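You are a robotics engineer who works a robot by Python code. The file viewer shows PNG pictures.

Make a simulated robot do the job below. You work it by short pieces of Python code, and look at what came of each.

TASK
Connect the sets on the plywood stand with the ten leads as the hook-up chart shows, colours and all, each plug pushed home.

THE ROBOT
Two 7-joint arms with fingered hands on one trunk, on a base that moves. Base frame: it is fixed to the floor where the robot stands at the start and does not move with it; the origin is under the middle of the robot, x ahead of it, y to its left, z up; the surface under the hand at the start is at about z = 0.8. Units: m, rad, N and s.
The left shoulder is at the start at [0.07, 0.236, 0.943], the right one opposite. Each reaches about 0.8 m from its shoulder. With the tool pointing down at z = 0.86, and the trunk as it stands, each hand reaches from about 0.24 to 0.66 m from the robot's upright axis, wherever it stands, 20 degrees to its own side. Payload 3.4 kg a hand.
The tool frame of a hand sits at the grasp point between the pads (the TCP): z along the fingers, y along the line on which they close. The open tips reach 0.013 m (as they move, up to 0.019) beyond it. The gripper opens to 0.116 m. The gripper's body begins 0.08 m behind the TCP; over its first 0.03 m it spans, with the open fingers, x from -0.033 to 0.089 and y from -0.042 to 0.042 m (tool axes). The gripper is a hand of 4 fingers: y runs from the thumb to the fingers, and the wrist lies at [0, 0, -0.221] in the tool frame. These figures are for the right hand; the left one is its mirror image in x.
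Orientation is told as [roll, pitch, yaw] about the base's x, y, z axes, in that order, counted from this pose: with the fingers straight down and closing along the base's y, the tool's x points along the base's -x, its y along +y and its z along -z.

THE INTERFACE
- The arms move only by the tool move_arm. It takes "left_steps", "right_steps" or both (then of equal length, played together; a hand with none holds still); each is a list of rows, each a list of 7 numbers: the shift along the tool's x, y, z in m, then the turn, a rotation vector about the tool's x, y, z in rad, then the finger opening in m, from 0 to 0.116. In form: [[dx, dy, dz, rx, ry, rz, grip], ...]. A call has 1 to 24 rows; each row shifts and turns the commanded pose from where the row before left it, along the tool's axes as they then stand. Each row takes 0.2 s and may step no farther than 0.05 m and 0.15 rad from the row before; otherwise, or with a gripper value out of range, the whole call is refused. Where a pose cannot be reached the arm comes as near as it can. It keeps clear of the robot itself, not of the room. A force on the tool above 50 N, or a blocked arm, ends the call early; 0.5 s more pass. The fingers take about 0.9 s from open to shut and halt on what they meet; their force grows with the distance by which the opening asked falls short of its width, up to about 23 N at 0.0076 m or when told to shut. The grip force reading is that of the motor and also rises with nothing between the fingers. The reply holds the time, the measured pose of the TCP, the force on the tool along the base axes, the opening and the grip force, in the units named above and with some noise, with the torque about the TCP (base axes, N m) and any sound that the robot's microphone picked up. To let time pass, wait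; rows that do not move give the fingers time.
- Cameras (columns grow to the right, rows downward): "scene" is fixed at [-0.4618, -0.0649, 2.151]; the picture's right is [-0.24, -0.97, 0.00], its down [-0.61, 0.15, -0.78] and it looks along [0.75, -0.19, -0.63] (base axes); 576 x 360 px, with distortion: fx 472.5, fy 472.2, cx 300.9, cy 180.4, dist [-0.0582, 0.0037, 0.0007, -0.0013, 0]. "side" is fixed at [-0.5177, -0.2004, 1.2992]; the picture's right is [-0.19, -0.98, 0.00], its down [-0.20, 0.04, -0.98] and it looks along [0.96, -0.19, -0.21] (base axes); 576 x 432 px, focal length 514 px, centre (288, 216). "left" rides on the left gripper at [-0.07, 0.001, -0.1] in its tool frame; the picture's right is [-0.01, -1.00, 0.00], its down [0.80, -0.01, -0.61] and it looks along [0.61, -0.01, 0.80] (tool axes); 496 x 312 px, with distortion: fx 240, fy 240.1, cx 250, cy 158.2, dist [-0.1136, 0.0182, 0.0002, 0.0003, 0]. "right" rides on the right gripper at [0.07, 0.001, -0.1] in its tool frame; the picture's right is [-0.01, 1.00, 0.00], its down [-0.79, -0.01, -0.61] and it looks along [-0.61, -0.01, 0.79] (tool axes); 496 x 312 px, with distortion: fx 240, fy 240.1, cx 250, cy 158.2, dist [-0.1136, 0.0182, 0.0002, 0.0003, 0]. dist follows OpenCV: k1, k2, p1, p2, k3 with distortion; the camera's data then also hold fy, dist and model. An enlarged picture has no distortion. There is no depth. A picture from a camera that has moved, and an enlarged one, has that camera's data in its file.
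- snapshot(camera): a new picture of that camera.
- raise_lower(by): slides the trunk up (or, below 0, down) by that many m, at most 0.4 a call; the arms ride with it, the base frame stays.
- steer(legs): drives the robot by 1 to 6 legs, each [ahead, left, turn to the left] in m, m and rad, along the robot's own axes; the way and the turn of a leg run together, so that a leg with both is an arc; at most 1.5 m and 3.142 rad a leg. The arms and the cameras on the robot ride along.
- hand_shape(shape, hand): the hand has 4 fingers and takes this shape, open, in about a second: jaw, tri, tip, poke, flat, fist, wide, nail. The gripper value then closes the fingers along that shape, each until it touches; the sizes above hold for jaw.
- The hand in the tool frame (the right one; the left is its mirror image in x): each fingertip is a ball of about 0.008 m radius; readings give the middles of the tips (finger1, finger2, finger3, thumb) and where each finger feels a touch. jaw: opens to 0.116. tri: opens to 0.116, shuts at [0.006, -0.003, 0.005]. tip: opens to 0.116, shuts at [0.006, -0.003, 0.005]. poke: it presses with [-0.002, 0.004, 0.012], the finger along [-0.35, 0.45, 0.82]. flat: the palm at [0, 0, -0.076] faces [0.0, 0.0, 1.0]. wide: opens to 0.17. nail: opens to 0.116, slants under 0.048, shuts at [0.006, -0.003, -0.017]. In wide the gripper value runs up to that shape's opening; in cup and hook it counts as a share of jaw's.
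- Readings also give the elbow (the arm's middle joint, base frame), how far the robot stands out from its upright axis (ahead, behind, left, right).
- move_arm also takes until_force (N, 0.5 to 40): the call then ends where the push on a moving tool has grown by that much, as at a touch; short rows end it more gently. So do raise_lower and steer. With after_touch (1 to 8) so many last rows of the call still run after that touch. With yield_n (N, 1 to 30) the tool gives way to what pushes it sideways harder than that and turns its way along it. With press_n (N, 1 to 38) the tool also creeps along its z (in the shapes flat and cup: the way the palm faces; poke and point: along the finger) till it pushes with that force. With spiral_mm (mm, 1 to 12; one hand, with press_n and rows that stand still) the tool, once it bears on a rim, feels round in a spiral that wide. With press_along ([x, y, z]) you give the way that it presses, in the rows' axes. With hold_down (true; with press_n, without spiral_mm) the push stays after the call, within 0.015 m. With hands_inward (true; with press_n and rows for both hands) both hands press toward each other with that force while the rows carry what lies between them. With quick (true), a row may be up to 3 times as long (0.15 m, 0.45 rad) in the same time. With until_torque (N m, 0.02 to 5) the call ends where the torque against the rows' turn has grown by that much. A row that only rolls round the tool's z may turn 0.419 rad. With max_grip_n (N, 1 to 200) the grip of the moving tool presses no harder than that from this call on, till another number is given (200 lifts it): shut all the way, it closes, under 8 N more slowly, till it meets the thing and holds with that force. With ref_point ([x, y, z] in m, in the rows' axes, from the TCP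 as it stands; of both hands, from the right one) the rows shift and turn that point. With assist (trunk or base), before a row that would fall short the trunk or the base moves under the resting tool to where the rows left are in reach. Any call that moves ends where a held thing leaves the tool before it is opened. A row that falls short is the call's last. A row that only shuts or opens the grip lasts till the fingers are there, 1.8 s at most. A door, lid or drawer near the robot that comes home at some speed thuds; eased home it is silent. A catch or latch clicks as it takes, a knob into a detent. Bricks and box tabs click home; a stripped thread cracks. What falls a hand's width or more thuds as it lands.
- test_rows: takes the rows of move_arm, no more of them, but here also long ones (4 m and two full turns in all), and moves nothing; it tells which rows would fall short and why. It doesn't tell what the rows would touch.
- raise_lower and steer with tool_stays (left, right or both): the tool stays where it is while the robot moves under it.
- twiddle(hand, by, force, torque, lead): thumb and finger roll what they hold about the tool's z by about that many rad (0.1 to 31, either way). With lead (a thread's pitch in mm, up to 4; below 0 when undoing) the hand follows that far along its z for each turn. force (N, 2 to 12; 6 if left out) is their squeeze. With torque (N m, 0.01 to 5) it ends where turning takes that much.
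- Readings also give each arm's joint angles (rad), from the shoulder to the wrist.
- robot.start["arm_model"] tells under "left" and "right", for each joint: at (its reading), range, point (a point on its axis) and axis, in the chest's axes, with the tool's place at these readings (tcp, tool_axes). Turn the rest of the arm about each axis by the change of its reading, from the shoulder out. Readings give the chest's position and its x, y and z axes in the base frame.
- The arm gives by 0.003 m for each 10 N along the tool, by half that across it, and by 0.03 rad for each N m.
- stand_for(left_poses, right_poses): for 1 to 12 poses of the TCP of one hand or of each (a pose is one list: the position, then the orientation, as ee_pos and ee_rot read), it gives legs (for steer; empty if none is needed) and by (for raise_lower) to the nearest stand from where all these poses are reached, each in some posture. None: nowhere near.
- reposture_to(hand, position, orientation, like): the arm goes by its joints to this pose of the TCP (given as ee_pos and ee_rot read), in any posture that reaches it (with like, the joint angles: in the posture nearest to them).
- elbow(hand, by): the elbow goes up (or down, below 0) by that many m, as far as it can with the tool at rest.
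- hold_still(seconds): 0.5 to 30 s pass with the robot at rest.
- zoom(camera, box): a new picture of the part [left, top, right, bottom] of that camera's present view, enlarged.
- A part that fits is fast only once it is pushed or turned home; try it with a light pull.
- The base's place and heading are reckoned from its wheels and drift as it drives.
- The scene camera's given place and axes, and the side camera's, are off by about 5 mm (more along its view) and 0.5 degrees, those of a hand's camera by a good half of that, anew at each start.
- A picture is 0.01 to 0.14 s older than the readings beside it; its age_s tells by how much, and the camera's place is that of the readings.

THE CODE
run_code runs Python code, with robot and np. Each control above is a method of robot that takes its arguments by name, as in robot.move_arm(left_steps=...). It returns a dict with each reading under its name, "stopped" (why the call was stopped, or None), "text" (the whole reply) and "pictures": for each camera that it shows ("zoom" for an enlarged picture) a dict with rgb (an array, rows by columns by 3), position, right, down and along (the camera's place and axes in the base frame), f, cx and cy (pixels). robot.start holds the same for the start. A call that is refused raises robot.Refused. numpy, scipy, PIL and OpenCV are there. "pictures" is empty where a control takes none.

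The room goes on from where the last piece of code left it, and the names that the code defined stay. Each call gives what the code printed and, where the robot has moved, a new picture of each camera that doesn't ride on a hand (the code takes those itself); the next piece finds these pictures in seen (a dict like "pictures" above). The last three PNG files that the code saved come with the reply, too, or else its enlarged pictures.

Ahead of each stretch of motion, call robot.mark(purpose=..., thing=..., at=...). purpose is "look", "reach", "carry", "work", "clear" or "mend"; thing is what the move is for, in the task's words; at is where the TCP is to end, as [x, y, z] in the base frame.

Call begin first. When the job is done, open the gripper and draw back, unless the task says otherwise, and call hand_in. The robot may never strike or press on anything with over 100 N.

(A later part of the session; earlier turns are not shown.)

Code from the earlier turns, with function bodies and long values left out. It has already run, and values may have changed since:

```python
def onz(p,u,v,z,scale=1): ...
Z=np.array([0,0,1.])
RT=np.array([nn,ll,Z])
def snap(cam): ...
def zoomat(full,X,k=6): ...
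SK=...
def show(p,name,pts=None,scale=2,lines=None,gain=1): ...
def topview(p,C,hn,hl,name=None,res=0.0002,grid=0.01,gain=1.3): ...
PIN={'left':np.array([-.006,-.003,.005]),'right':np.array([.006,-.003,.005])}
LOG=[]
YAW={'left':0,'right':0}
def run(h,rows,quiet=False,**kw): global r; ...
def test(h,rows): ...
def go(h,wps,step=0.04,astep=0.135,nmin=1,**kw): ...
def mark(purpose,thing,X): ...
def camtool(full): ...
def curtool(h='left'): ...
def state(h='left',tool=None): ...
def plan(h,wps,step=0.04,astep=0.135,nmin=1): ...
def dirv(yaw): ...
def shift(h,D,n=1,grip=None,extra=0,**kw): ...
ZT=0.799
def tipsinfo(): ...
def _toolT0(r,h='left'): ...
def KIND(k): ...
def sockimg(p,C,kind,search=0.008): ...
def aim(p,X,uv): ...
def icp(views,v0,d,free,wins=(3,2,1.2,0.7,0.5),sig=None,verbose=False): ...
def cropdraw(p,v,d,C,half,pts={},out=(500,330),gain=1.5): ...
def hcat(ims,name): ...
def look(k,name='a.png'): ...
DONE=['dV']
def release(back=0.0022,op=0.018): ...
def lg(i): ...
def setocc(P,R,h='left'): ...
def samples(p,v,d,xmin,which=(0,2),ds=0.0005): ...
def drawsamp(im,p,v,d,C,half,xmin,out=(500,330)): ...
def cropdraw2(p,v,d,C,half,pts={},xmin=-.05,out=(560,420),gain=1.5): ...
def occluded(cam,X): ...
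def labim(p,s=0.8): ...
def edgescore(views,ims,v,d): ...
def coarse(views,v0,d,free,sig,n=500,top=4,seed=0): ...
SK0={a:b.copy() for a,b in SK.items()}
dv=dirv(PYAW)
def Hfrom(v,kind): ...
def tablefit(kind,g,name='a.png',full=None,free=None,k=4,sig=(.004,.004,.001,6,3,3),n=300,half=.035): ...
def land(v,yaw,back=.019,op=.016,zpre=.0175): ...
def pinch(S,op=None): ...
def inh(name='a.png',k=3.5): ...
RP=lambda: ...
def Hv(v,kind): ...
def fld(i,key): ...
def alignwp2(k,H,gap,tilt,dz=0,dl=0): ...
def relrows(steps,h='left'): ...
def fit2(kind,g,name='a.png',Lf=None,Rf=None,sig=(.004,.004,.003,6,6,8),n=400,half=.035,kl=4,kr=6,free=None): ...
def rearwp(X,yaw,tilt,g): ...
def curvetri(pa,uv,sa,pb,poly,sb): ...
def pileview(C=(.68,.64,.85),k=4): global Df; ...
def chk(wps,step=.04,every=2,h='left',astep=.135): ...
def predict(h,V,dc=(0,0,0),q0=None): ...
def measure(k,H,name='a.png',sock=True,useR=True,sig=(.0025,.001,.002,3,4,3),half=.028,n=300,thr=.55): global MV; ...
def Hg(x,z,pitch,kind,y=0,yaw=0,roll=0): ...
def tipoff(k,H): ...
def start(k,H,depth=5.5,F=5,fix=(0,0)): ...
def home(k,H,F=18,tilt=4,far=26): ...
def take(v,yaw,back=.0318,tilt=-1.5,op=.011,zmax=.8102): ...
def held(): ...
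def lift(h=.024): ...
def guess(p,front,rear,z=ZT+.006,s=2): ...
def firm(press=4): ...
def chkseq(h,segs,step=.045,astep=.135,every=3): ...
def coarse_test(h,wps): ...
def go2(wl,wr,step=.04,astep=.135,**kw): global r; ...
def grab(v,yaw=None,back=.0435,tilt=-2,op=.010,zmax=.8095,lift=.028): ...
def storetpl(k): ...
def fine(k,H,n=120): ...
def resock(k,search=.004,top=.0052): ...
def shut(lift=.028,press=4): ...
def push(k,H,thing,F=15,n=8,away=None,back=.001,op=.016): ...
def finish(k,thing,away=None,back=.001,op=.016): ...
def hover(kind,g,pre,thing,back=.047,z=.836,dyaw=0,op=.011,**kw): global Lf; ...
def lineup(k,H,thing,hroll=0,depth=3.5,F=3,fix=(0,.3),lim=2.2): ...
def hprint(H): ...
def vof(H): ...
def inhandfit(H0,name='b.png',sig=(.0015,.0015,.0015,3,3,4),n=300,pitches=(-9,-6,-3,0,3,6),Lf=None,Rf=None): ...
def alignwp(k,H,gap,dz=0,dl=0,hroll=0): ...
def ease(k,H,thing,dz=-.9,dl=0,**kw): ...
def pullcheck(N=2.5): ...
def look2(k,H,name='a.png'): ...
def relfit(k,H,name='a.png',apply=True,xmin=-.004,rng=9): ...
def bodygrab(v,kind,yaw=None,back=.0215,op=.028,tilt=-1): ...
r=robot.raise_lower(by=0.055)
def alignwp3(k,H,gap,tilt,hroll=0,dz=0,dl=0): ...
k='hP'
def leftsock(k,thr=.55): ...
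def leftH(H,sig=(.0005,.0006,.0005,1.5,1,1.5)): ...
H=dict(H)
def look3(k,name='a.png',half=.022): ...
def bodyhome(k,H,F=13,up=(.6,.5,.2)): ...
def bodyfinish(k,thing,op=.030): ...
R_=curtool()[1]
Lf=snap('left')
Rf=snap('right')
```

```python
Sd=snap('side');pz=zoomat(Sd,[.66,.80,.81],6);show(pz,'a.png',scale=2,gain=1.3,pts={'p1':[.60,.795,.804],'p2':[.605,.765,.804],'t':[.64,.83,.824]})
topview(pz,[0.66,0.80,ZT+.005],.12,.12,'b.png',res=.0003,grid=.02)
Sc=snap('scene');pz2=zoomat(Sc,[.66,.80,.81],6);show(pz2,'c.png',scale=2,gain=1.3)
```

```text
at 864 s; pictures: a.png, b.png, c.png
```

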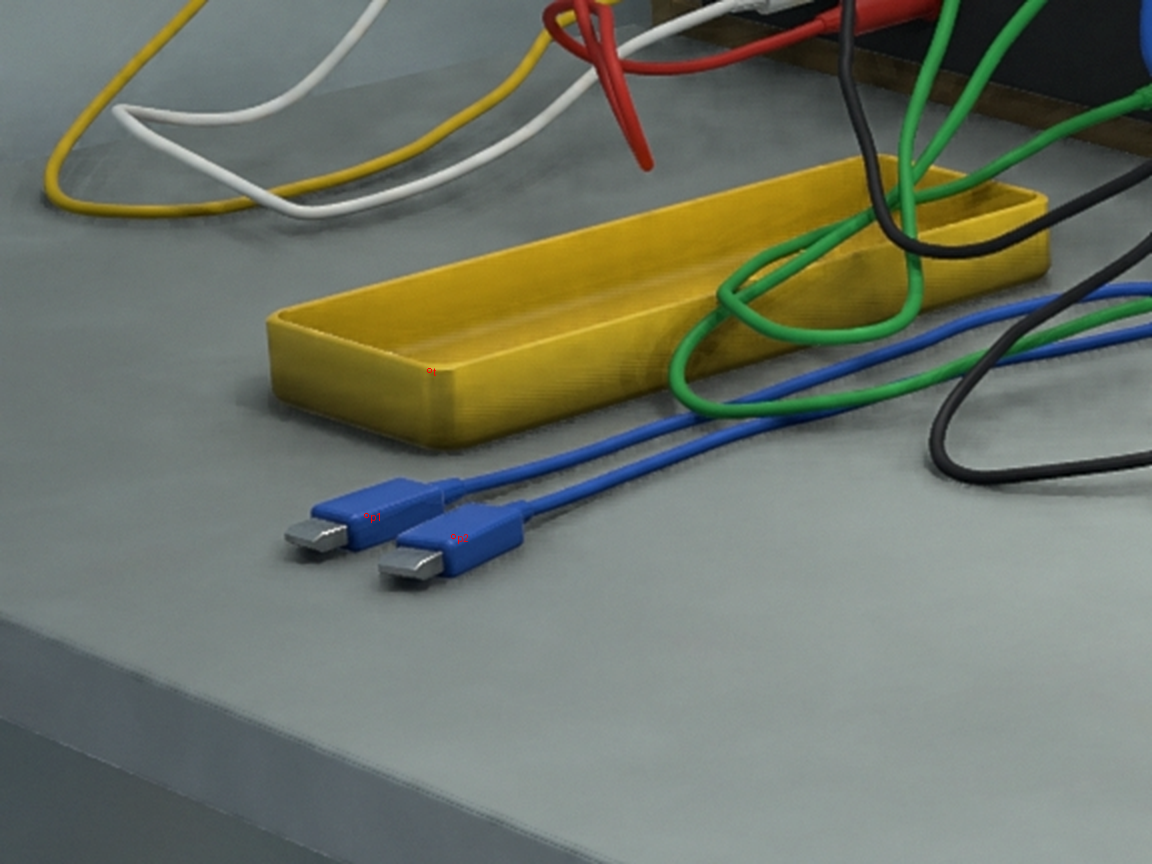

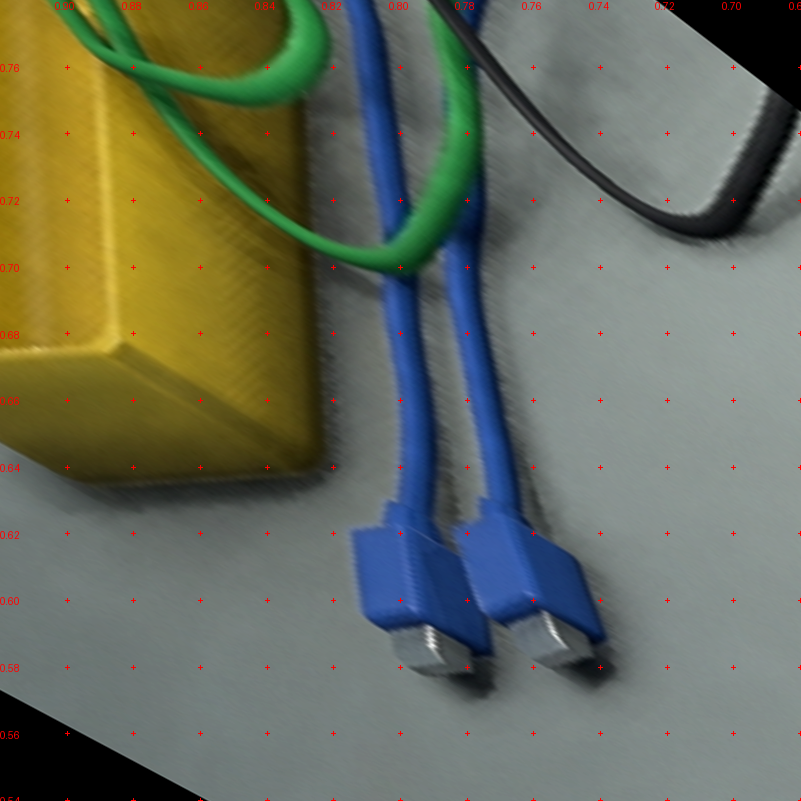

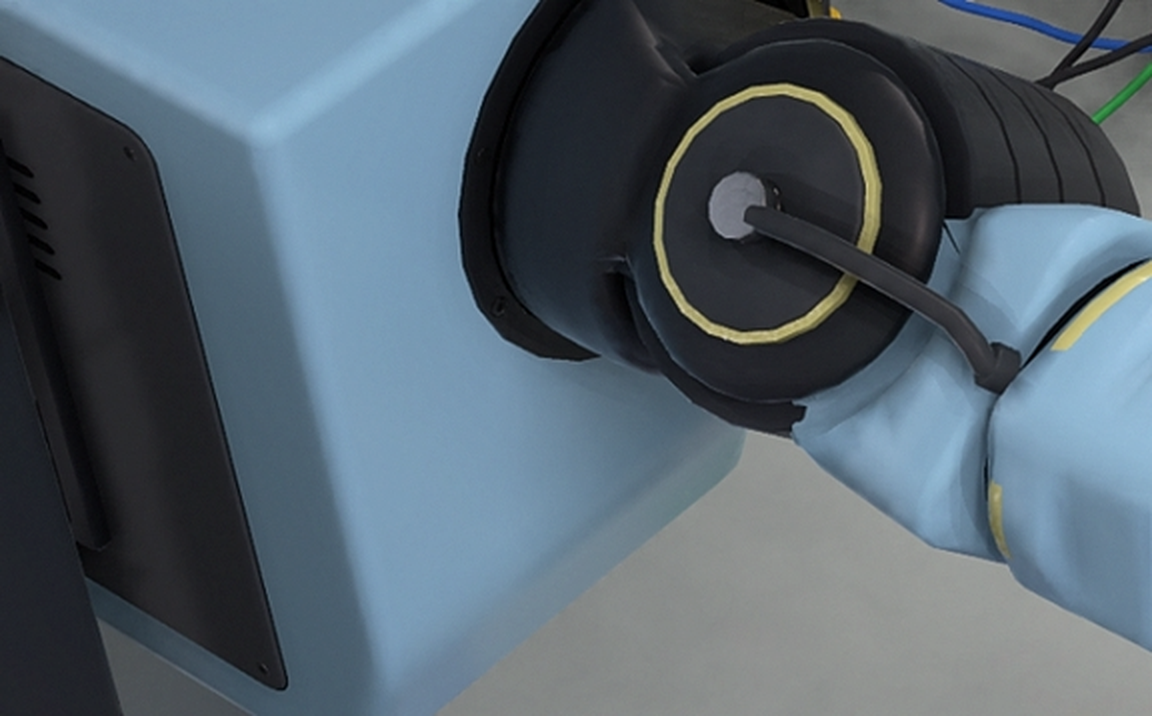

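```python
for nm,uv,z in[('tray corner',(440,448),ZT),('tray top',(440,368),ZT+.025),('tray far',(1048,273),ZT),('R front',(420,560),ZT+.0047),('R sleeve end',(540,505),ZT+.004),('L front',(328,533),ZT+.0047),('L sleeve end',(463,487),ZT+.004),('R cord',(640,468),ZT+.0022),('L cord',(600,445),ZT+.0022)]:
    print(nm,np.round(onz(pz,*uv,z,2),4))
W=[[0.900,0.776,0.955,1,7,2,.025],[0.85,0.79,0.98,5,3,0,.02],[0.76,0.79,0.99,45,-3,0,.014],[0.685,0.775,0.95,125,-14,0,.012],[0.64,0.768,0.875,186,-26,0,.012],[0.638,0.767,0.84,190,-27,0,.012]]
rows=chkseq('left',[W,[[0.638,0.767,0.808,190,-27,0,.012],[0.61,0.70,0.812,195,-15,0,0],[0.59,0.69,0.808,195,-1,0,0]]],every=2)
```

```text
tray corner [0.6481 0.8414 0.799 ]
tray top [0.6425 0.8292 0.824 ]
tray far [0.8422 0.8507 0.799 ]
R front [0.5907 0.7561 0.8037]
R sleeve end [0.6329 0.7718 0.803 ]
L front [0.5872 0.7906 0.8037]
L sleeve end [0.6284 0.7985 0.803 ]
R cord [0.6679 0.7828 0.8012]
L cord [0.6719 0.8065 0.8012]
32
[[  0.9    0.78   0.96   1.07   6.67   0.63   0.97   1.19   0.     1.18   0.63  -1.38   1.5    1.15  -1.45  -0.71]
 [  0.83   0.79   0.98  10.38   1.37   0.6    1.02   1.19   0.     1.16   0.82  -1.33   1.81   1.26  -1.56  -0.45]
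 [  0.79   0.79   0.99  25.47  -0.8    0.59   1.03   1.19   0.     1.12   0.87  -1.3    1.94   1.29  -1.6   -0.12]
 [  0.77   0.79   0.99  40.63  -2.43   0.58   1.03   1.19   0.     1.09   0.9   -1.28   2.02   1.31  -1.6    0.18]
 [  0.75   0.79   0.99  55.74  -4.5    0.57   1.04   1.19   0.     1.05   0.94  -1.25   2.07   1.33  -1.58   0.46]
 [  0.73   0.79   0.98  70.85  -6.49   0.56   1.04   1.19   0.     1.     0.97  -1.23   2.13   1.32  -1.54   0.74]
 [  0.72   0.78   0.98  85.98  -8.44   0.55   1.05   1.18   0.     0.95   1.01  -1.22   2.18   1.29  -1.47   1.01]
 [  0.7    0.78   0.97 101.09 -10.45   0.54   1.06   1.18   0.     0.9    1.05  -1.21   2.23   1.22  -1.4    1.29]
 [  0.69   0.78   0.96 116.19 -12.61   0.53   1.06   1.18   0.     0.83   1.09  -1.21   2.29   1.12  -1.33   1.58]
 [  0.68   0.77   0.95 131.24 -15.05   0.51   1.07   1.18   0.     0.76   1.12  -1.22   2.35   0.98  -1.28   1.89]
 [  0.67   0.77   0.94 146.25 -17.75   0.5    1.07   1.17   0.     0.67   1.15  -1.23   2.42   0.79  -1.26   2.22]
 [  0.66   0.77   0.92 161.21 -20.67   0.49   1.07   1.16   0.     0.58   1.14  -1.25   2.46   0.57  -1.29   2.56]
 [  0.65   0.77   0.9  176.14 -23.79   0.49   1.06   1.14   0.     0.47   1.08  -1.29   2.45   0.32  -1.37   2.87]
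 [  0.64   0.77   0.85 189.8  -26.95   0.41   1.02   1.07   0.    -0.06   0.83  -0.93   2.3   -0.05  -1.41   2.87]
 [  0.62   0.72   0.81 193.74 -19.87   0.42   0.97   1.03   0.    -0.04   0.61  -0.99   2.13  -0.05  -1.49   2.89]
 [  0.59   0.69   0.81 195.    -4.81   0.42   0.94   1.02   0.    -0.01   0.5   -0.93   2.07   0.2   -1.61   2.83]]
at 864 s; pictures: none, as the robot has not moved
```

```python
W=[[0.900,0.776,0.955,1,7,2,.025],[0.85,0.79,0.98,5,3,0,.02],[0.77,0.79,0.99,45,-3,0,.014],[0.70,0.78,0.95,120,-10,0,.012],[0.655,0.778,0.89,175,-20,0,.012],[0.647,0.776,0.84,196,-25,0,.012]]
coarse_test('left',W+[[0.646,0.776,0.808,198,-25,0,.012],[0.64,0.70,0.812,185,-12,0,0],[0.61,0.69,0.808,180,-1,0,0]])
print(robot.start['arm_model']['left'] if isinstance(robot.start['arm_model'],dict) else '')
```

```text
every row is in reach
left fingertips at the last pose, as now bent (base frame): [[0.962, -0.031, 0.809], [0.937, -0.002, 0.808], [0.907, -0.028, 0.809], [0.931, -0.057, 0.809]]
{'at': [2.16787, 0.38293, -1.58808, 1.05767, -1.16501, 2.01027, -0.80879], 'range': [[-1.15192, 2.96706], [-0.40143, 2.56563], [-2.56563, 2.56563], [0.03491, 2.51327], [-2.86234, 2.86234], [-2.00713, 2.00713], [-3.00197, 3.00197]], 'point': [[0.0675, 0.1699, 0.0002], [0.0675, 0.2368, 0.0001], [0.1303, 0.2674, 0.043], [0.286, 0.3125, 0.1489], [0.3641, 0.2742, 0.2008], [0.4989, 0.1454, 0.2893], [0.4991, 0.1454, 0.2343]], 'axis': [[0.0, -1.0, 0.0007], [-0.5644, 0.0006, 0.8255], [-0.7657, -0.374, -0.5233], [0.559, 0.0154, -0.829], [-0.653, 0.6243, -0.4288], [0.6901, 0.7237, 0.0026], [-0.0044, 0.0006, 1.0]], 'slides': [False, False, False, False, False, False, False], 'tcp': [0.4998, 0.1453, 0.0679], 'tool_axes': [[-1.0, -0.0003, -0.0044], [-0.0003, 1.0, -0.0006], [0.0044, -0.0006, -1.0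]]}
at 864 s; pictures: scene, side
```

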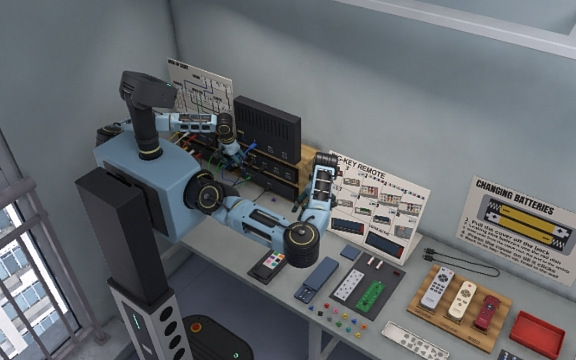

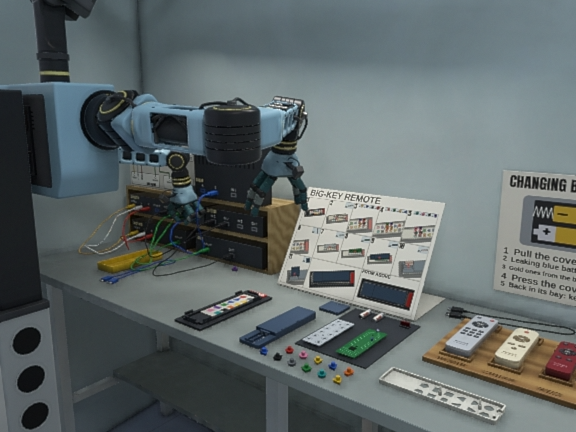

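```python
mark('reach','other blue lead plug',[0.646,0.776,.808])
rows,V=plan('left',W,step=.04);print(len(rows))
n1=len(rows)*2//3
print(test('left',rows[:n1])[:200])
run('left',rows[:n1],max_grip_n=22)
el=RT@np.array(r['left_elbow'])
tt=test('left',rows[n1:]);print(tt[:200])
if el[1]<1.11 and 'every row' in tt and not r['stopped']:
    run('left',rows[n1:]);YAW['left']=V[-1,3]
else: YAW['left']=V[n1-1,3]
print(r['left_joint angles'])
Lf=snap('left');show(Lf,'a.png',scale=2,gain=1.2);topview(Lf,[0.64,0.785,ZT+.003],.07,.09,'b.png',res=.0002,grid=.01)
```

```text
28
every row is in reach
left fingertips at the last pose, as now bent (base frame): [[1.056, -0.062, 0.954], [1.066, -0.026, 0.947], [1.027, -0.016, 0.947], [1.017, -0.052, 0.954]]
t868.8 [0.6974 0.782  0.9471] [124.2 -10.8   0.1] F [-0.1 -0.2  0.4] mean  gap 0.0128 gf 0.1 elb [0.53 1.06 1.17] stop:  ['stops so far: 1, the hardest at 65 N']
every row is in reach
left fingertips at the last pose, as now bent (base frame): [[1.048, 0.006, 0.856], [1.019, 0.025, 0.84], [1.003, 0.002, 0.84], [1.031, -0.018, 0.857]]
t871.3 [0.6451 0.7788 0.8382] [-163.6  -24.9    0. ] F [-1.  -0.1  0.9] mean  gap 0.0128 gf 0.1 elb [0.43 1.02 1.08] stop:  ['stops so far: 1, the hardest at 65 N']
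[0.059, 0.857, -0.997, 2.251, 0.047, -1.447, 3.007]
at 871 s; pictures: scene, side, a.png, b.png
```

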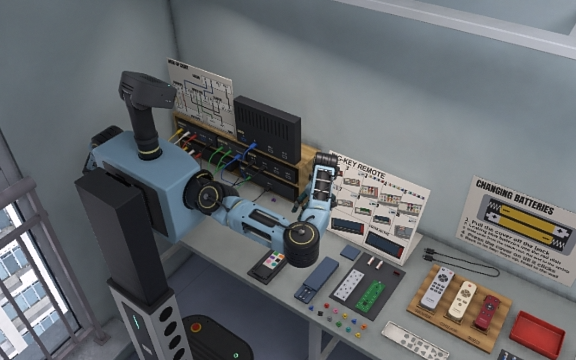

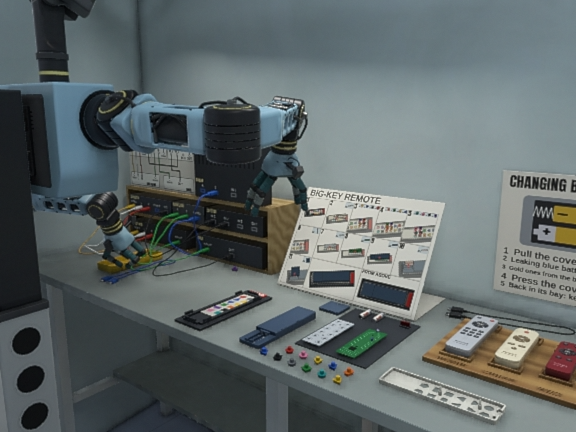

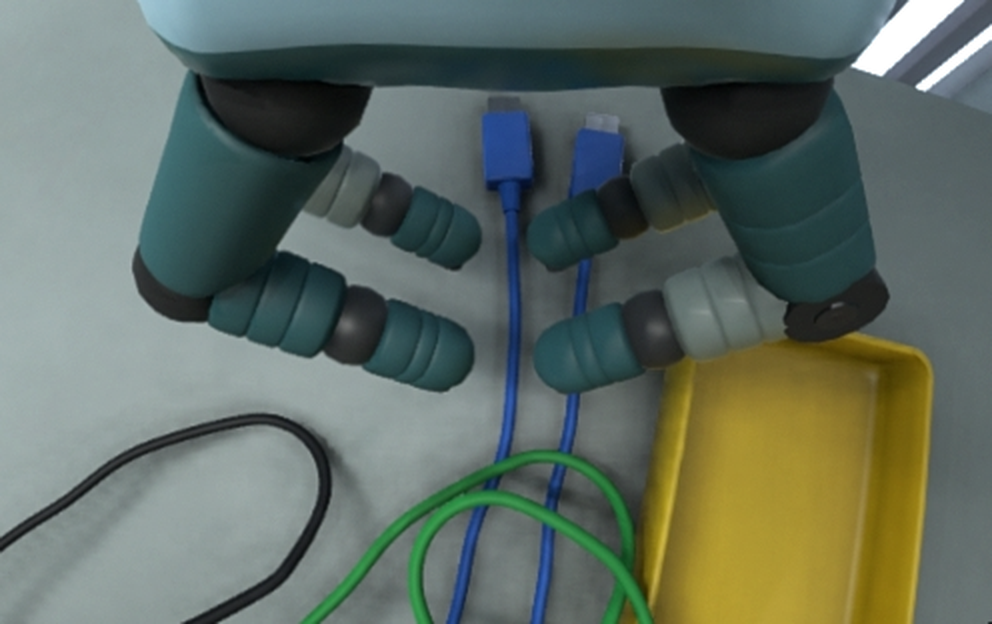

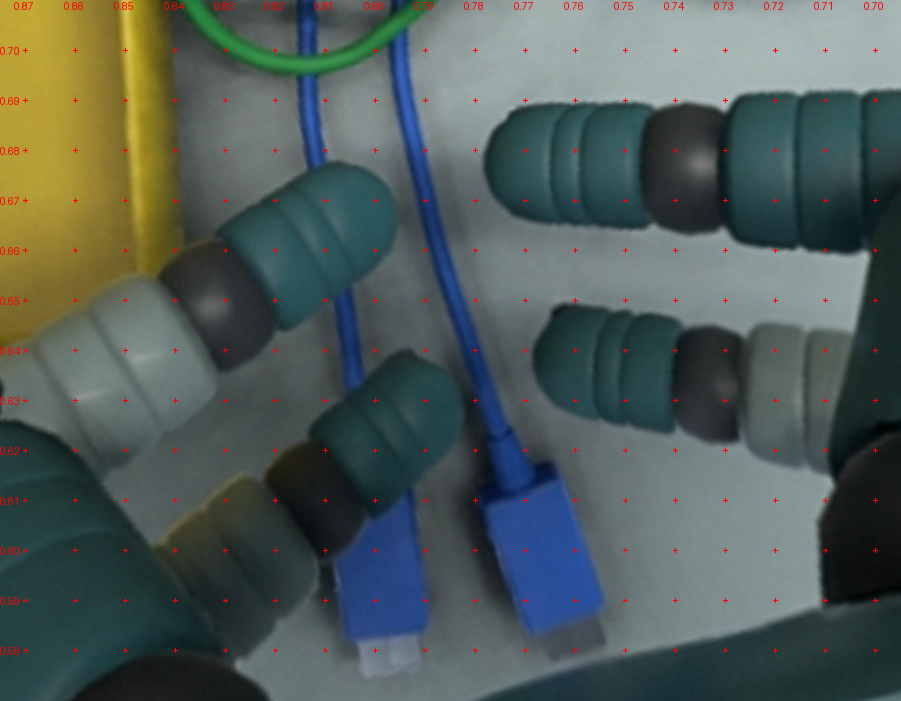

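```python
S=np.array([0.641,0.7800,0])
go('left',[[S[0],S[1],ZT+.0185,195,-25,0,.011]],step=.013,astep=.07);pinch(S);tipsinfo()
inh('a.png',1.6)
```

```text
t872.2 [0.6402 0.7785 0.8176] [-165.2  -25.     0.2] F [ 0.8 -0.   0.2] mean  gap 0.0109 gf 0.1 elb [0.42 1.02 1.07] stop:  ['stops so far: 1, the hardest at 65 N']
t874.2 [0.6427 0.7797 0.8074] [-165.1  -25.     0.2] F [-0.6 -0.   0.9] mean  gap 0.0109 gf 0.1 elb [0.39 1.   1.06] stop: stopped in row 7 (left hand): the force on the tool changed by as much as was asked; the c ['stops so far: 1, the hardest at 65 N']
   tips [[-0.0189, 0.0142, -0.0174], [0.0186, 0.0141, -0.0181], [0.0186, -0.0142, -0.0162], [-0.018, -0.0139, -0.017]] touch [None, [0.0229, 0.0106, -0.0095], None, None]
at 874 s; pictures: scene, side, a.png
```

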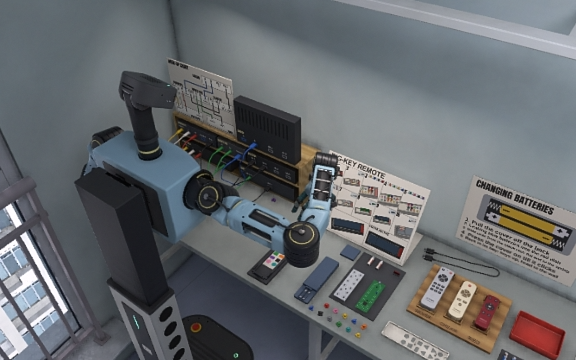

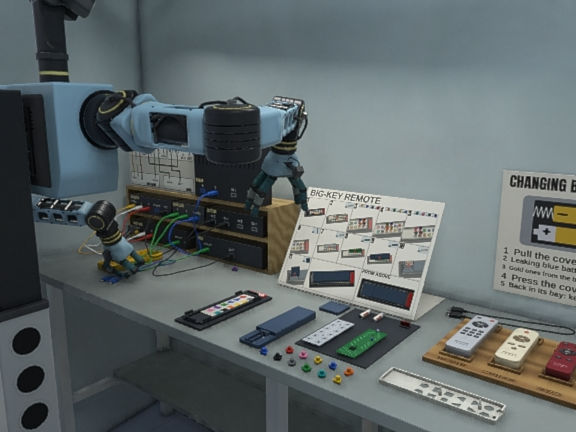

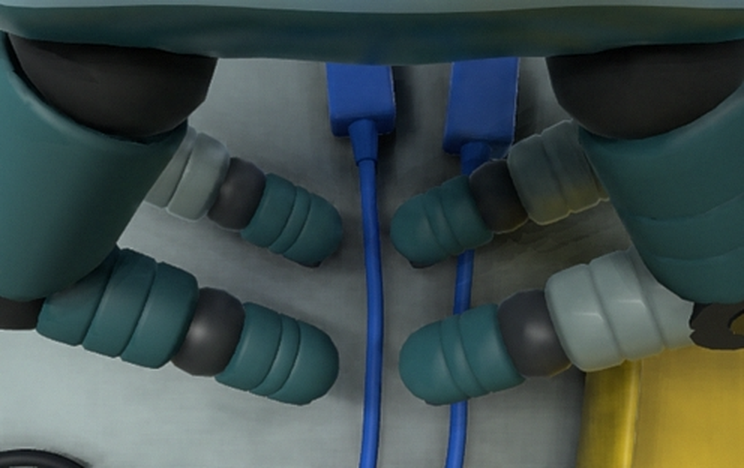

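```python
R_=curtool()[1]
run('left',[[0,0,0,0,0,0,0]]*3,press_n=3,press_along=[float(x) for x in R_.T@(-Z)],max_grip_n=15);tipsinfo()
mark('carry','other blue lead plug',[0.625,0.71,.81])
W=[[0.641,0.775,.8135,195,-24,0,0],[0.632,0.74,.815,195,-17,0,0],[0.625,0.708,.8105,195,-10,0,0]]
rows,V=plan('left',W,step=.015,astep=.06);print(test('left',rows)[:100])
go('left',W,step=.015,astep=.06);tipsinfo()
Lf=snap('left');show(Lf,'a.png',scale=2,gain=1.2)
```

```text
t875.3 [0.6422 0.7799 0.8069] [-165.1  -25.1    0.2] F [0.5 0.3 1.5] mean [0.1 0.2 0.9] gap 0.0004 gf 15.1 elb [0.39 1.   1.05] stop:  ['stops so far: 1, the hardest at 65 N']
   tips [[-0.0194, 0.0062, -0.0178], [0.0193, 0.0058, -0.018], [0.02, -0.0059, -0.0187], [-0.019, -0.0048, -0.0178]] touch None
every row is in reach
left fingertips at the last pose, as now bent (base frame): [[0.979, -0.032, 0
t877.3 [0.6249 0.7081 0.8098] [-165.   -10.1   -0.2] F [-0.7 -0.8 -0.4] mean  gap 0.0004 gf 14.8 elb [0.4  0.92 1.01] stop:  ['stops so far: 1, the hardest at 65 N']
   tips [[-0.0194, 0.0062, -0.0178], [0.0193, 0.0058, -0.018], [0.02, -0.0059, -0.0187], [-0.019, -0.0048, -0.0178]] touch None
at 877 s; pictures: scene, side, a.png
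```

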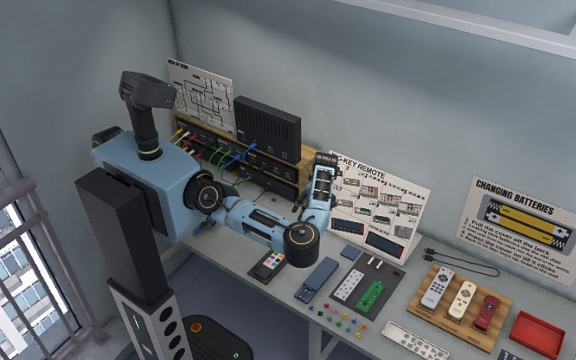

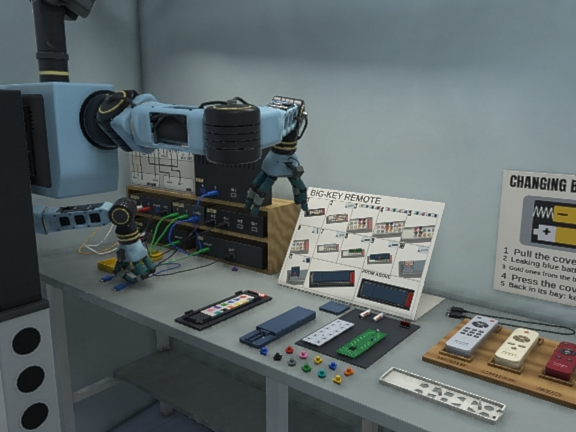

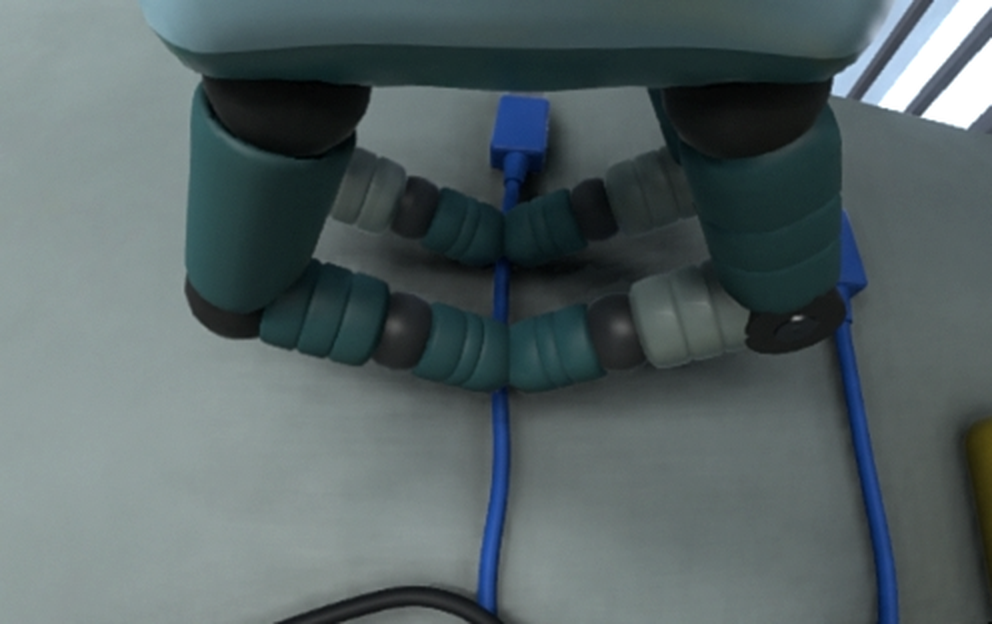

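```python
p,a=state('left');mark('reach','other blue lead plug',[0.593,0.70,.807])
run('left',[[0,0,0,0,0,0,.012],[0,0,0,0,0,0,.022],[0,0,0,0,0,0,.028]],max_grip_n=22)
Lf=snap('left');g=[*(p[:2]+.055*dirv(190)[:2]),188]
v=tablefit('usb',g,name='b.png',full=Lf,sig=(.004,.004,.001,5,3,3),n=300);show(Lf,'a.png',scale=2)
```

```text
t879.4 [0.6251 0.7081 0.8099] [-165.   -10.1   -0.1] F [ 0.   0.  -0.5] mean [-0.   0.1 -0.1] gap 0.0265 gf 0.0 elb [0.4  0.92 1.01] stop:  ['stops so far: 1, the hardest at 65 N']
on table [  0.5701   0.6994   0.8037 190.8326   0.       0.    ] [(168, 0.17, -0.12)] 0.65
at 879 s; pictures: scene, side, b.png, a.png
```

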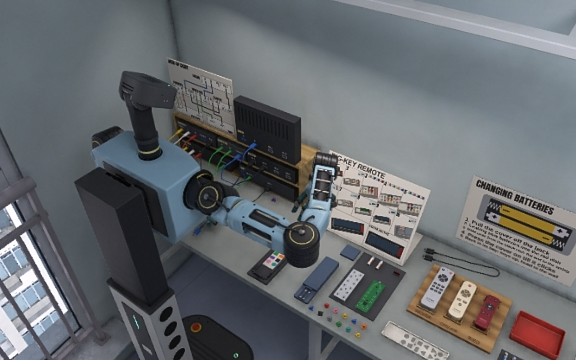

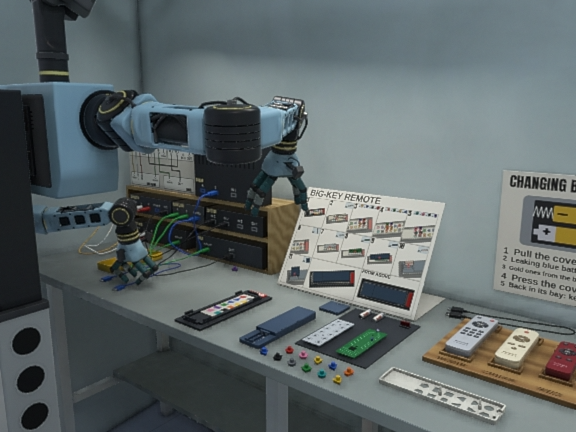

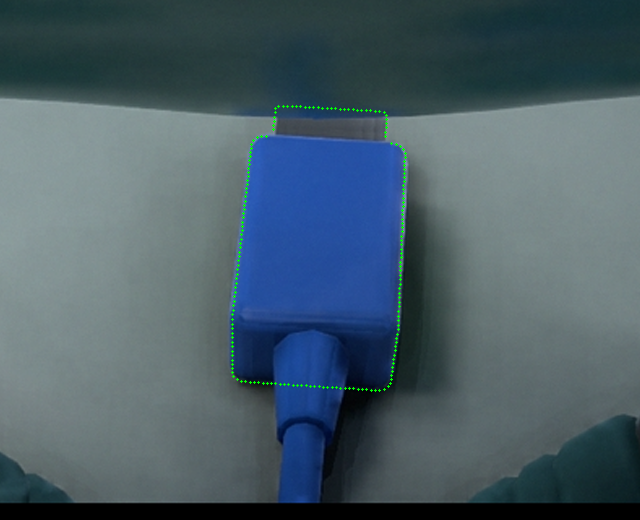

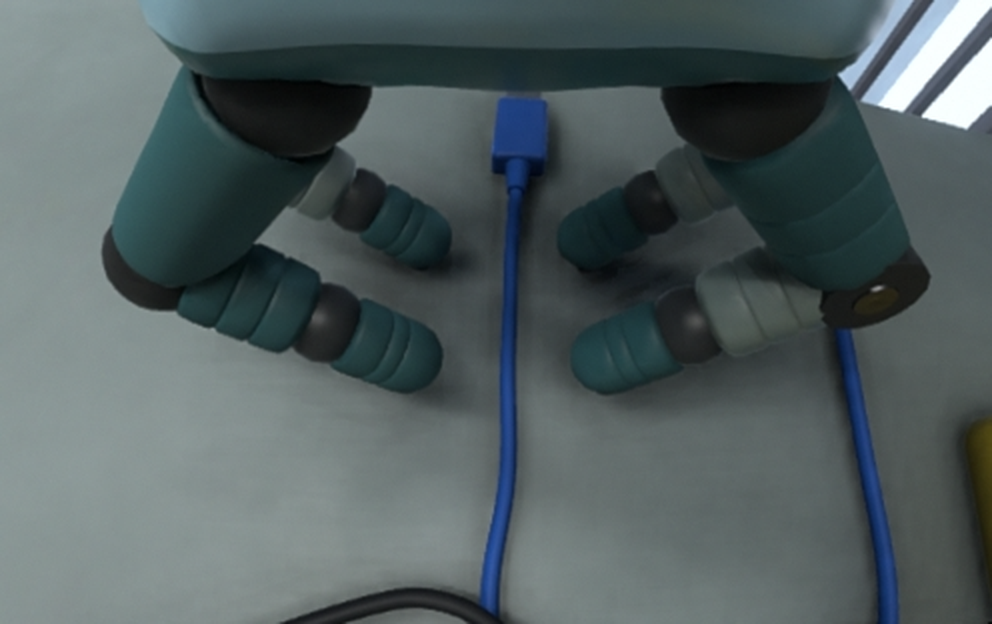

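```python
S=v[:3]-.0225*dirv(v[3])
go('left',[[(p[0]+S[0])/2,(p[1]+S[1])/2,.8125,193,-5,0,.028],[S[0],S[1],.812,191,-1,0,.028]],step=.015,astep=.07);pinch(S);tipsinfo()
Lf=snap('left');P,R=camtool(Lf);p=P+R@PIN['left']
u=tablefit('usb',np.r_[v[:2],p[2]-.003,v[3],0,0],name='b.png',full=Lf,sig=(.003,.003,.001,3,3,3),n=200)
d=dirv(state()[1][0]);off=np.array([(u[:3]-p)@d*1000,(u[:3]-p)@np.cross(Z,d)*1000]);print(off)
if 19.5<off[0]<23.3 and abs(off[1])<3 and p[2]<.8105:
    shift('left',[0,0,0],n=1,grip=0,press_n=3,max_grip_n=6,extra=2);tipsinfo()
    firm(press=3)
    mark('carry','other blue lead plug',SK['SA']-dv*.05)
    shift('left',[0,0,.03],n=4);tipsinfo()
    H0=leftH(Hg(22,1.8,0,'usb',y=-1,yaw=1,roll=0),sig=(.001,.001,.0006,2,1.5,2))
inh('a.png',1.5)
```

```text
t880.7 [0.5911 0.7023 0.812 ] [-169.2   -1.2    0.3] F [0.2 0.4 0. ] mean  gap 0.0265 gf 0.0 elb [0.4  0.93 1.01] stop:  ['stops so far: 1, the hardest at 65 N']
t882.2 [0.5927 0.7048 0.8065] [-169.3   -1.1    0.3] F [-0.6  0.2  1.7] mean  gap 0.0269 gf 0.1 elb [0.4  0.93 1.01] stop: stopped in row 5 (left hand): the force on the tool changed by as much as was asked; the c ['stops so far: 1, the hardest at 65 N']
   tips [[-0.0191, 0.0219, -0.0166], [0.0183, 0.0223, -0.018], [0.0191, -0.0217, -0.0165], [-0.0189, -0.0219, -0.0173]] touch [None, [0.0234, 0.02, -0.0075], [0.0238, -0.0198, -0.0083], None]
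on table [  0.5689   0.6996   0.8035 190.3407   0.       0.    ] [(163, 0.14, -0.1)] 0.58
[24.364   0.6727]
at 882 s; pictures: scene, side, b.png, a.png
```

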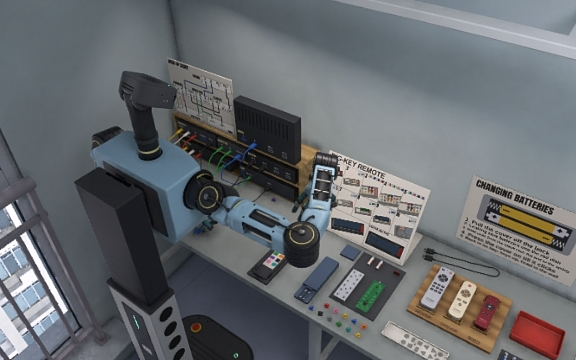

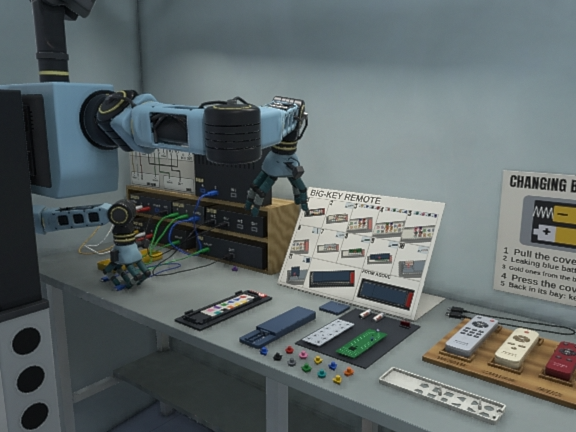

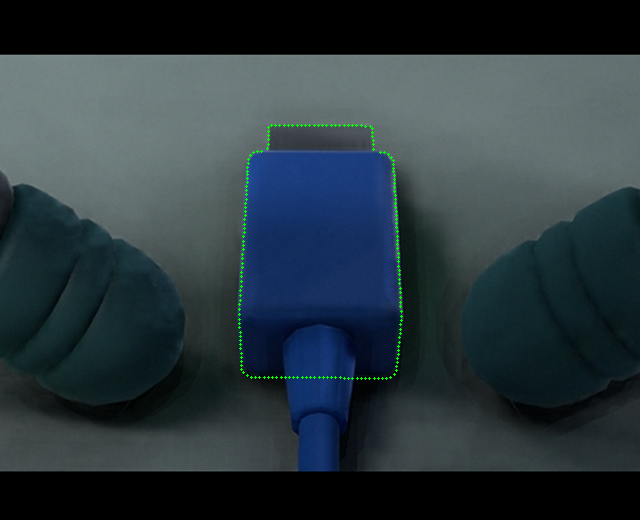

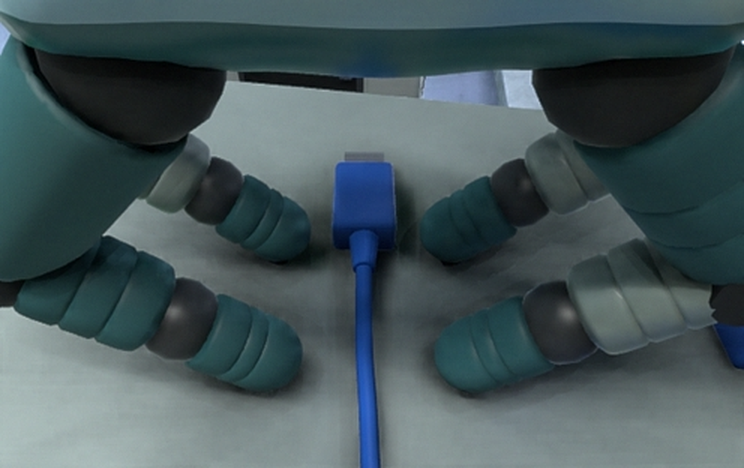

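```python
shift('left',d*.0024+Z*.0004,n=1,quiet=True)
shift('left',[0,0,0],n=1,grip=0,press_n=3,max_grip_n=6,extra=2);tipsinfo()
firm(press=3)
mark('carry','other blue lead plug',SK['SA']-dv*.05)
shift('left',[0,0,.03],n=4);tipsinfo()
H0=leftH(Hg(22,1.8,0,'usb',y=-1,yaw=1,roll=0),sig=(.001,.001,.0006,2,1.5,2))
inh('a.png',1.5)
Rf=snap('right');show(zoomat(Rf,[.70,.74,.83],2.2),'b.png',scale=2.2,gain=1.4)
Sd=snap('side');pz=zoomat(Sd,[.72,.76,.84],4);show(pz,'c.png',scale=2,gain=1.3)
```

```text
t884.9 [0.5903 0.7049 0.8062] [-169.2   -1.     0.2] F [-0.6  0.5  2.6] mean [0.  0.2 0.7] gap 0.0015 gf 5.9 elb [0.39 0.93 1.02] stop:  ['stops so far: 1, the hardest at 65 N']
   tips [[-0.019, 0.0064, -0.0168], [0.0189, 0.014, -0.0183], [0.0186, -0.0144, -0.0182], [-0.0192, -0.0046, -0.0168]] touch [None, [0.0191, 0.0085, -0.0167], [0.0183, -0.0094, -0.0168], None]
t885.8 [0.5894 0.7056 0.807 ] [-169.2   -1.     0.3] F [-0.5  0.2  2.5] mean [-0.9  0.4  1.4] gap 0.0015 gf 22.3 elb [0.39 0.92 1.01] stop:  ['stops so far: 1, the hardest at 65 N']
   tips [[-0.0194, 0.0072, -0.0182], [0.0188, 0.0124, -0.0194], [0.0192, -0.0131, -0.0181], [-0.0197, -0.0051, -0.0183]] touch [None, [0.0194, 0.0089, -0.0189], [0.0192, -0.008, -0.0176], None]
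t887.2 [0.5881 0.7045 0.8353] [-169.3   -1.     0.4] F [-0.2  0.3 -0.1] mean  gap 0.0015 gf 22.1 elb [0.39 0.93 1.01] stop:  ['stops so far: 1, the hardest at 65 N']
   tips [[-0.0194, 0.0072, -0.0182], [0.0188, 0.0124, -0.0194], [0.0192, -0.0131, -0.0181], [-0.0197, -0.0051, -0.0183]] touch [None, [0.018, 0.0097, -0.0181], [0.0187, -0.008, -0.0177], None]
in hand [22.4 -1.   2.4] [ 0.7  0.7 -1. ]
[(104, 0.07, -0.01)] 0.62
at 887 s; pictures: scene, side, a.png, b.png, c.png
```

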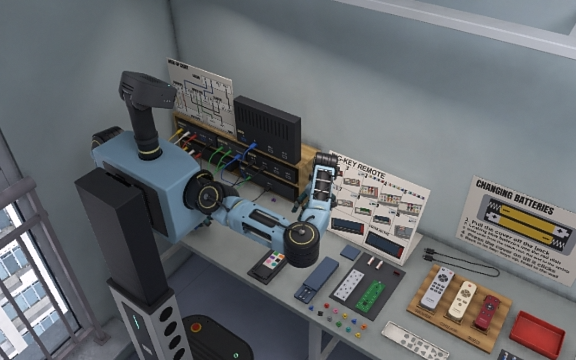

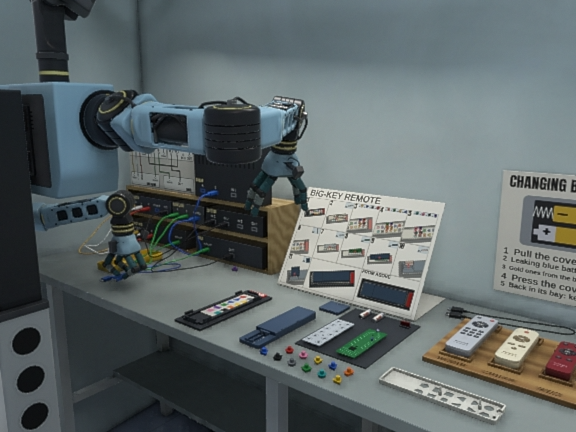

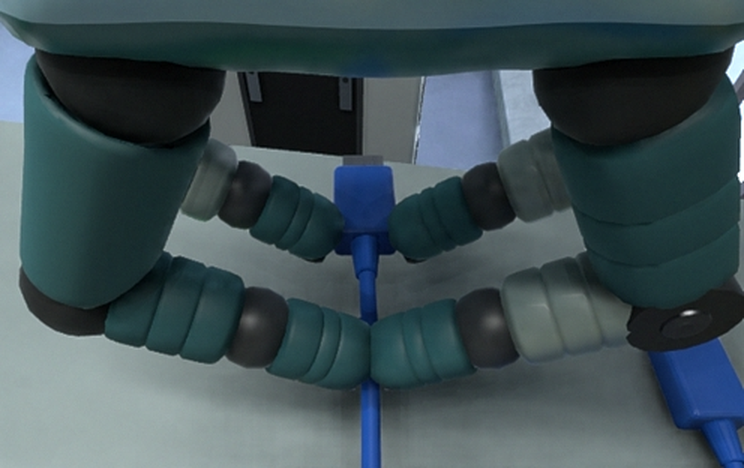

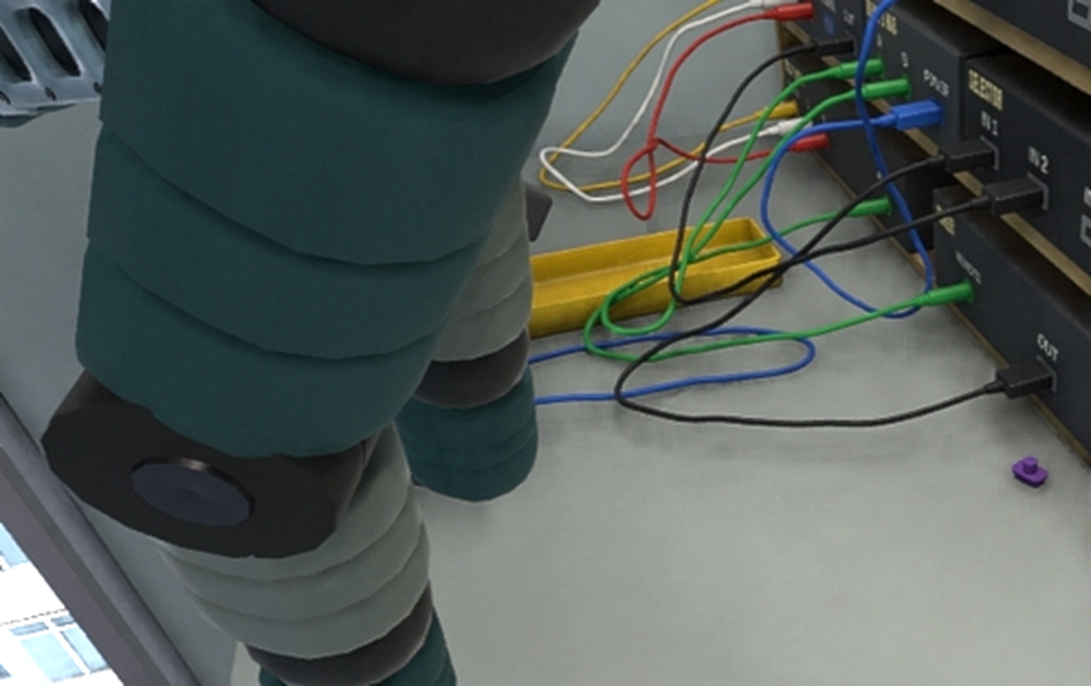

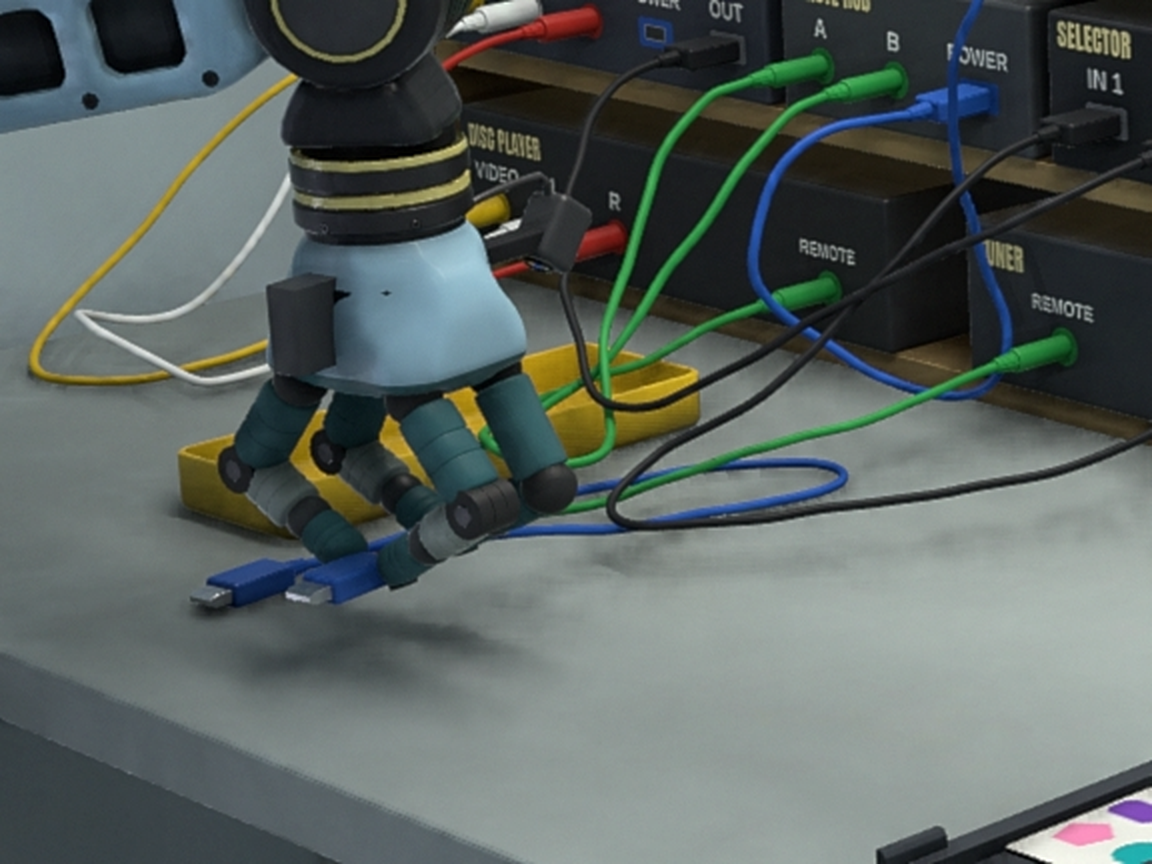

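```python
k='SA';D=SK['SB']-SK0['SB'];SK[k]=SK0[k]+np.array([-.003,-.001,.002])
w=alignwp3(k,H0,.03,3,-2,dz=.003);print(np.round(w,4))
W=[[0.58,0.665,0.89,170,-1,0,0],[0.595,0.60,0.99,110,0,0,0],[0.66,0.62,1.06,45,2,0,0],[0.76,0.715,1.055,8,3,-1,0],[0.83,0.742,1.043,1,3,-2,0],w]
coarse_test('left',W);rows=chkseq('left',[W],step=.04,every=3)
```

```text
[ 0.8684  0.7396  1.035   0.4871  3.     -2.      0.    ]
every row is in reach
left fingertips at the last pose, as now bent (base frame): [[1.099, -0.159, 1.035], [1.12, -0.191, 1.038], [1.139, -0.174, 1.036], [1.108, -0.151, 1.034]]
28
[[  0.59   0.7    0.85 186.92  -1.01   0.4    0.92   1.01   0.    -0.13   0.42  -0.76   2.17   0.2   -1.77   2.54]
 [  0.58   0.66   0.9  164.01  -0.98   0.49   0.93   1.03   0.     0.27   0.44  -1.1    2.23   0.45  -1.91   2.54]
 [  0.58   0.62   0.94 141.11  -0.67   0.56   0.9    1.05   0.     0.59   0.34  -1.28   2.21   0.71  -1.95   2.41]
 [  0.59   0.6    0.98 118.21  -0.18   0.61   0.87   1.08   0.     0.77   0.24  -1.33   2.16   0.89  -1.97   2.16]
 [  0.6    0.6    1.01  95.31   0.38   0.63   0.87   1.11   0.     0.91   0.21  -1.33   2.17   1.05  -1.97   1.84]
 [  0.62   0.61   1.04  72.42   1.11   0.65   0.87   1.14   0.     1.04   0.22  -1.3    2.17   1.19  -1.98   1.47]
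 [  0.65   0.62   1.06  49.52   1.87   0.66   0.89   1.16   0.     1.12   0.28  -1.28   2.16   1.27  -1.96   1.03]
 [  0.7    0.66   1.06  26.63   2.57   0.65   0.94   1.18   0.     1.16   0.47  -1.26   2.17   1.29  -1.89   0.47]
 [  0.78   0.72   1.05   5.66   3.     0.62   1.     1.2    0.     1.18   0.72  -1.21   2.04   1.31  -1.75  -0.25]
 [  0.87   0.74   1.04   0.49   3.     0.64   0.97   1.2    0.     1.22   0.62  -1.23   1.64   1.27  -1.66  -0.63]]
at 887 s; pictures: scene, side
```

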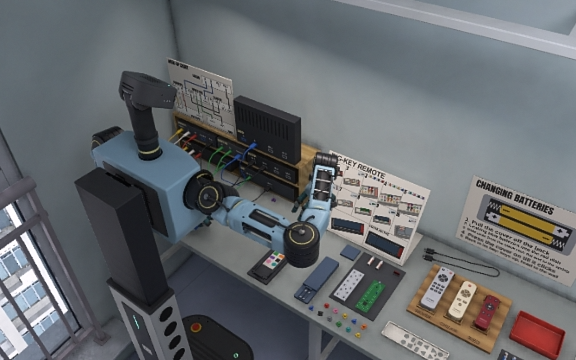

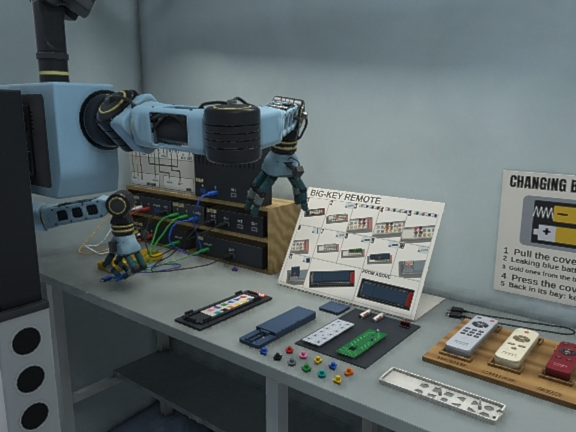

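```python
go('left',W[:3],step=.04,until_force=None) if False else go('left',W[:3],step=.04)
tipsinfo()
Sd=snap('side');pz=zoomat(Sd,[.70,.72,.90],3);show(pz,'a.png',scale=2,gain=1.3)
Lf=snap('left');show(Lf,'b.png',scale=2,gain=1.2)
```

```text
t892.0 [0.6682 0.6171 1.0599] [45.2  2.1  0.2] F [0.2 0.7 0.9] mean  gap 0.0014 gf 22.2 elb [0.67 0.9  1.23] stop:  ['stops so far: 1, the hardest at 65 N']
   tips [[-0.0194, 0.0072, -0.0182], [0.0188, 0.0124, -0.0194], [0.0192, -0.0131, -0.0181], [-0.0197, -0.0051, -0.0183]] touch [None, [0.0189, 0.0076, -0.0184], [0.019, -0.0088, -0.0177], None]
at 894 s; pictures: scene, side, a.png, b.png
```

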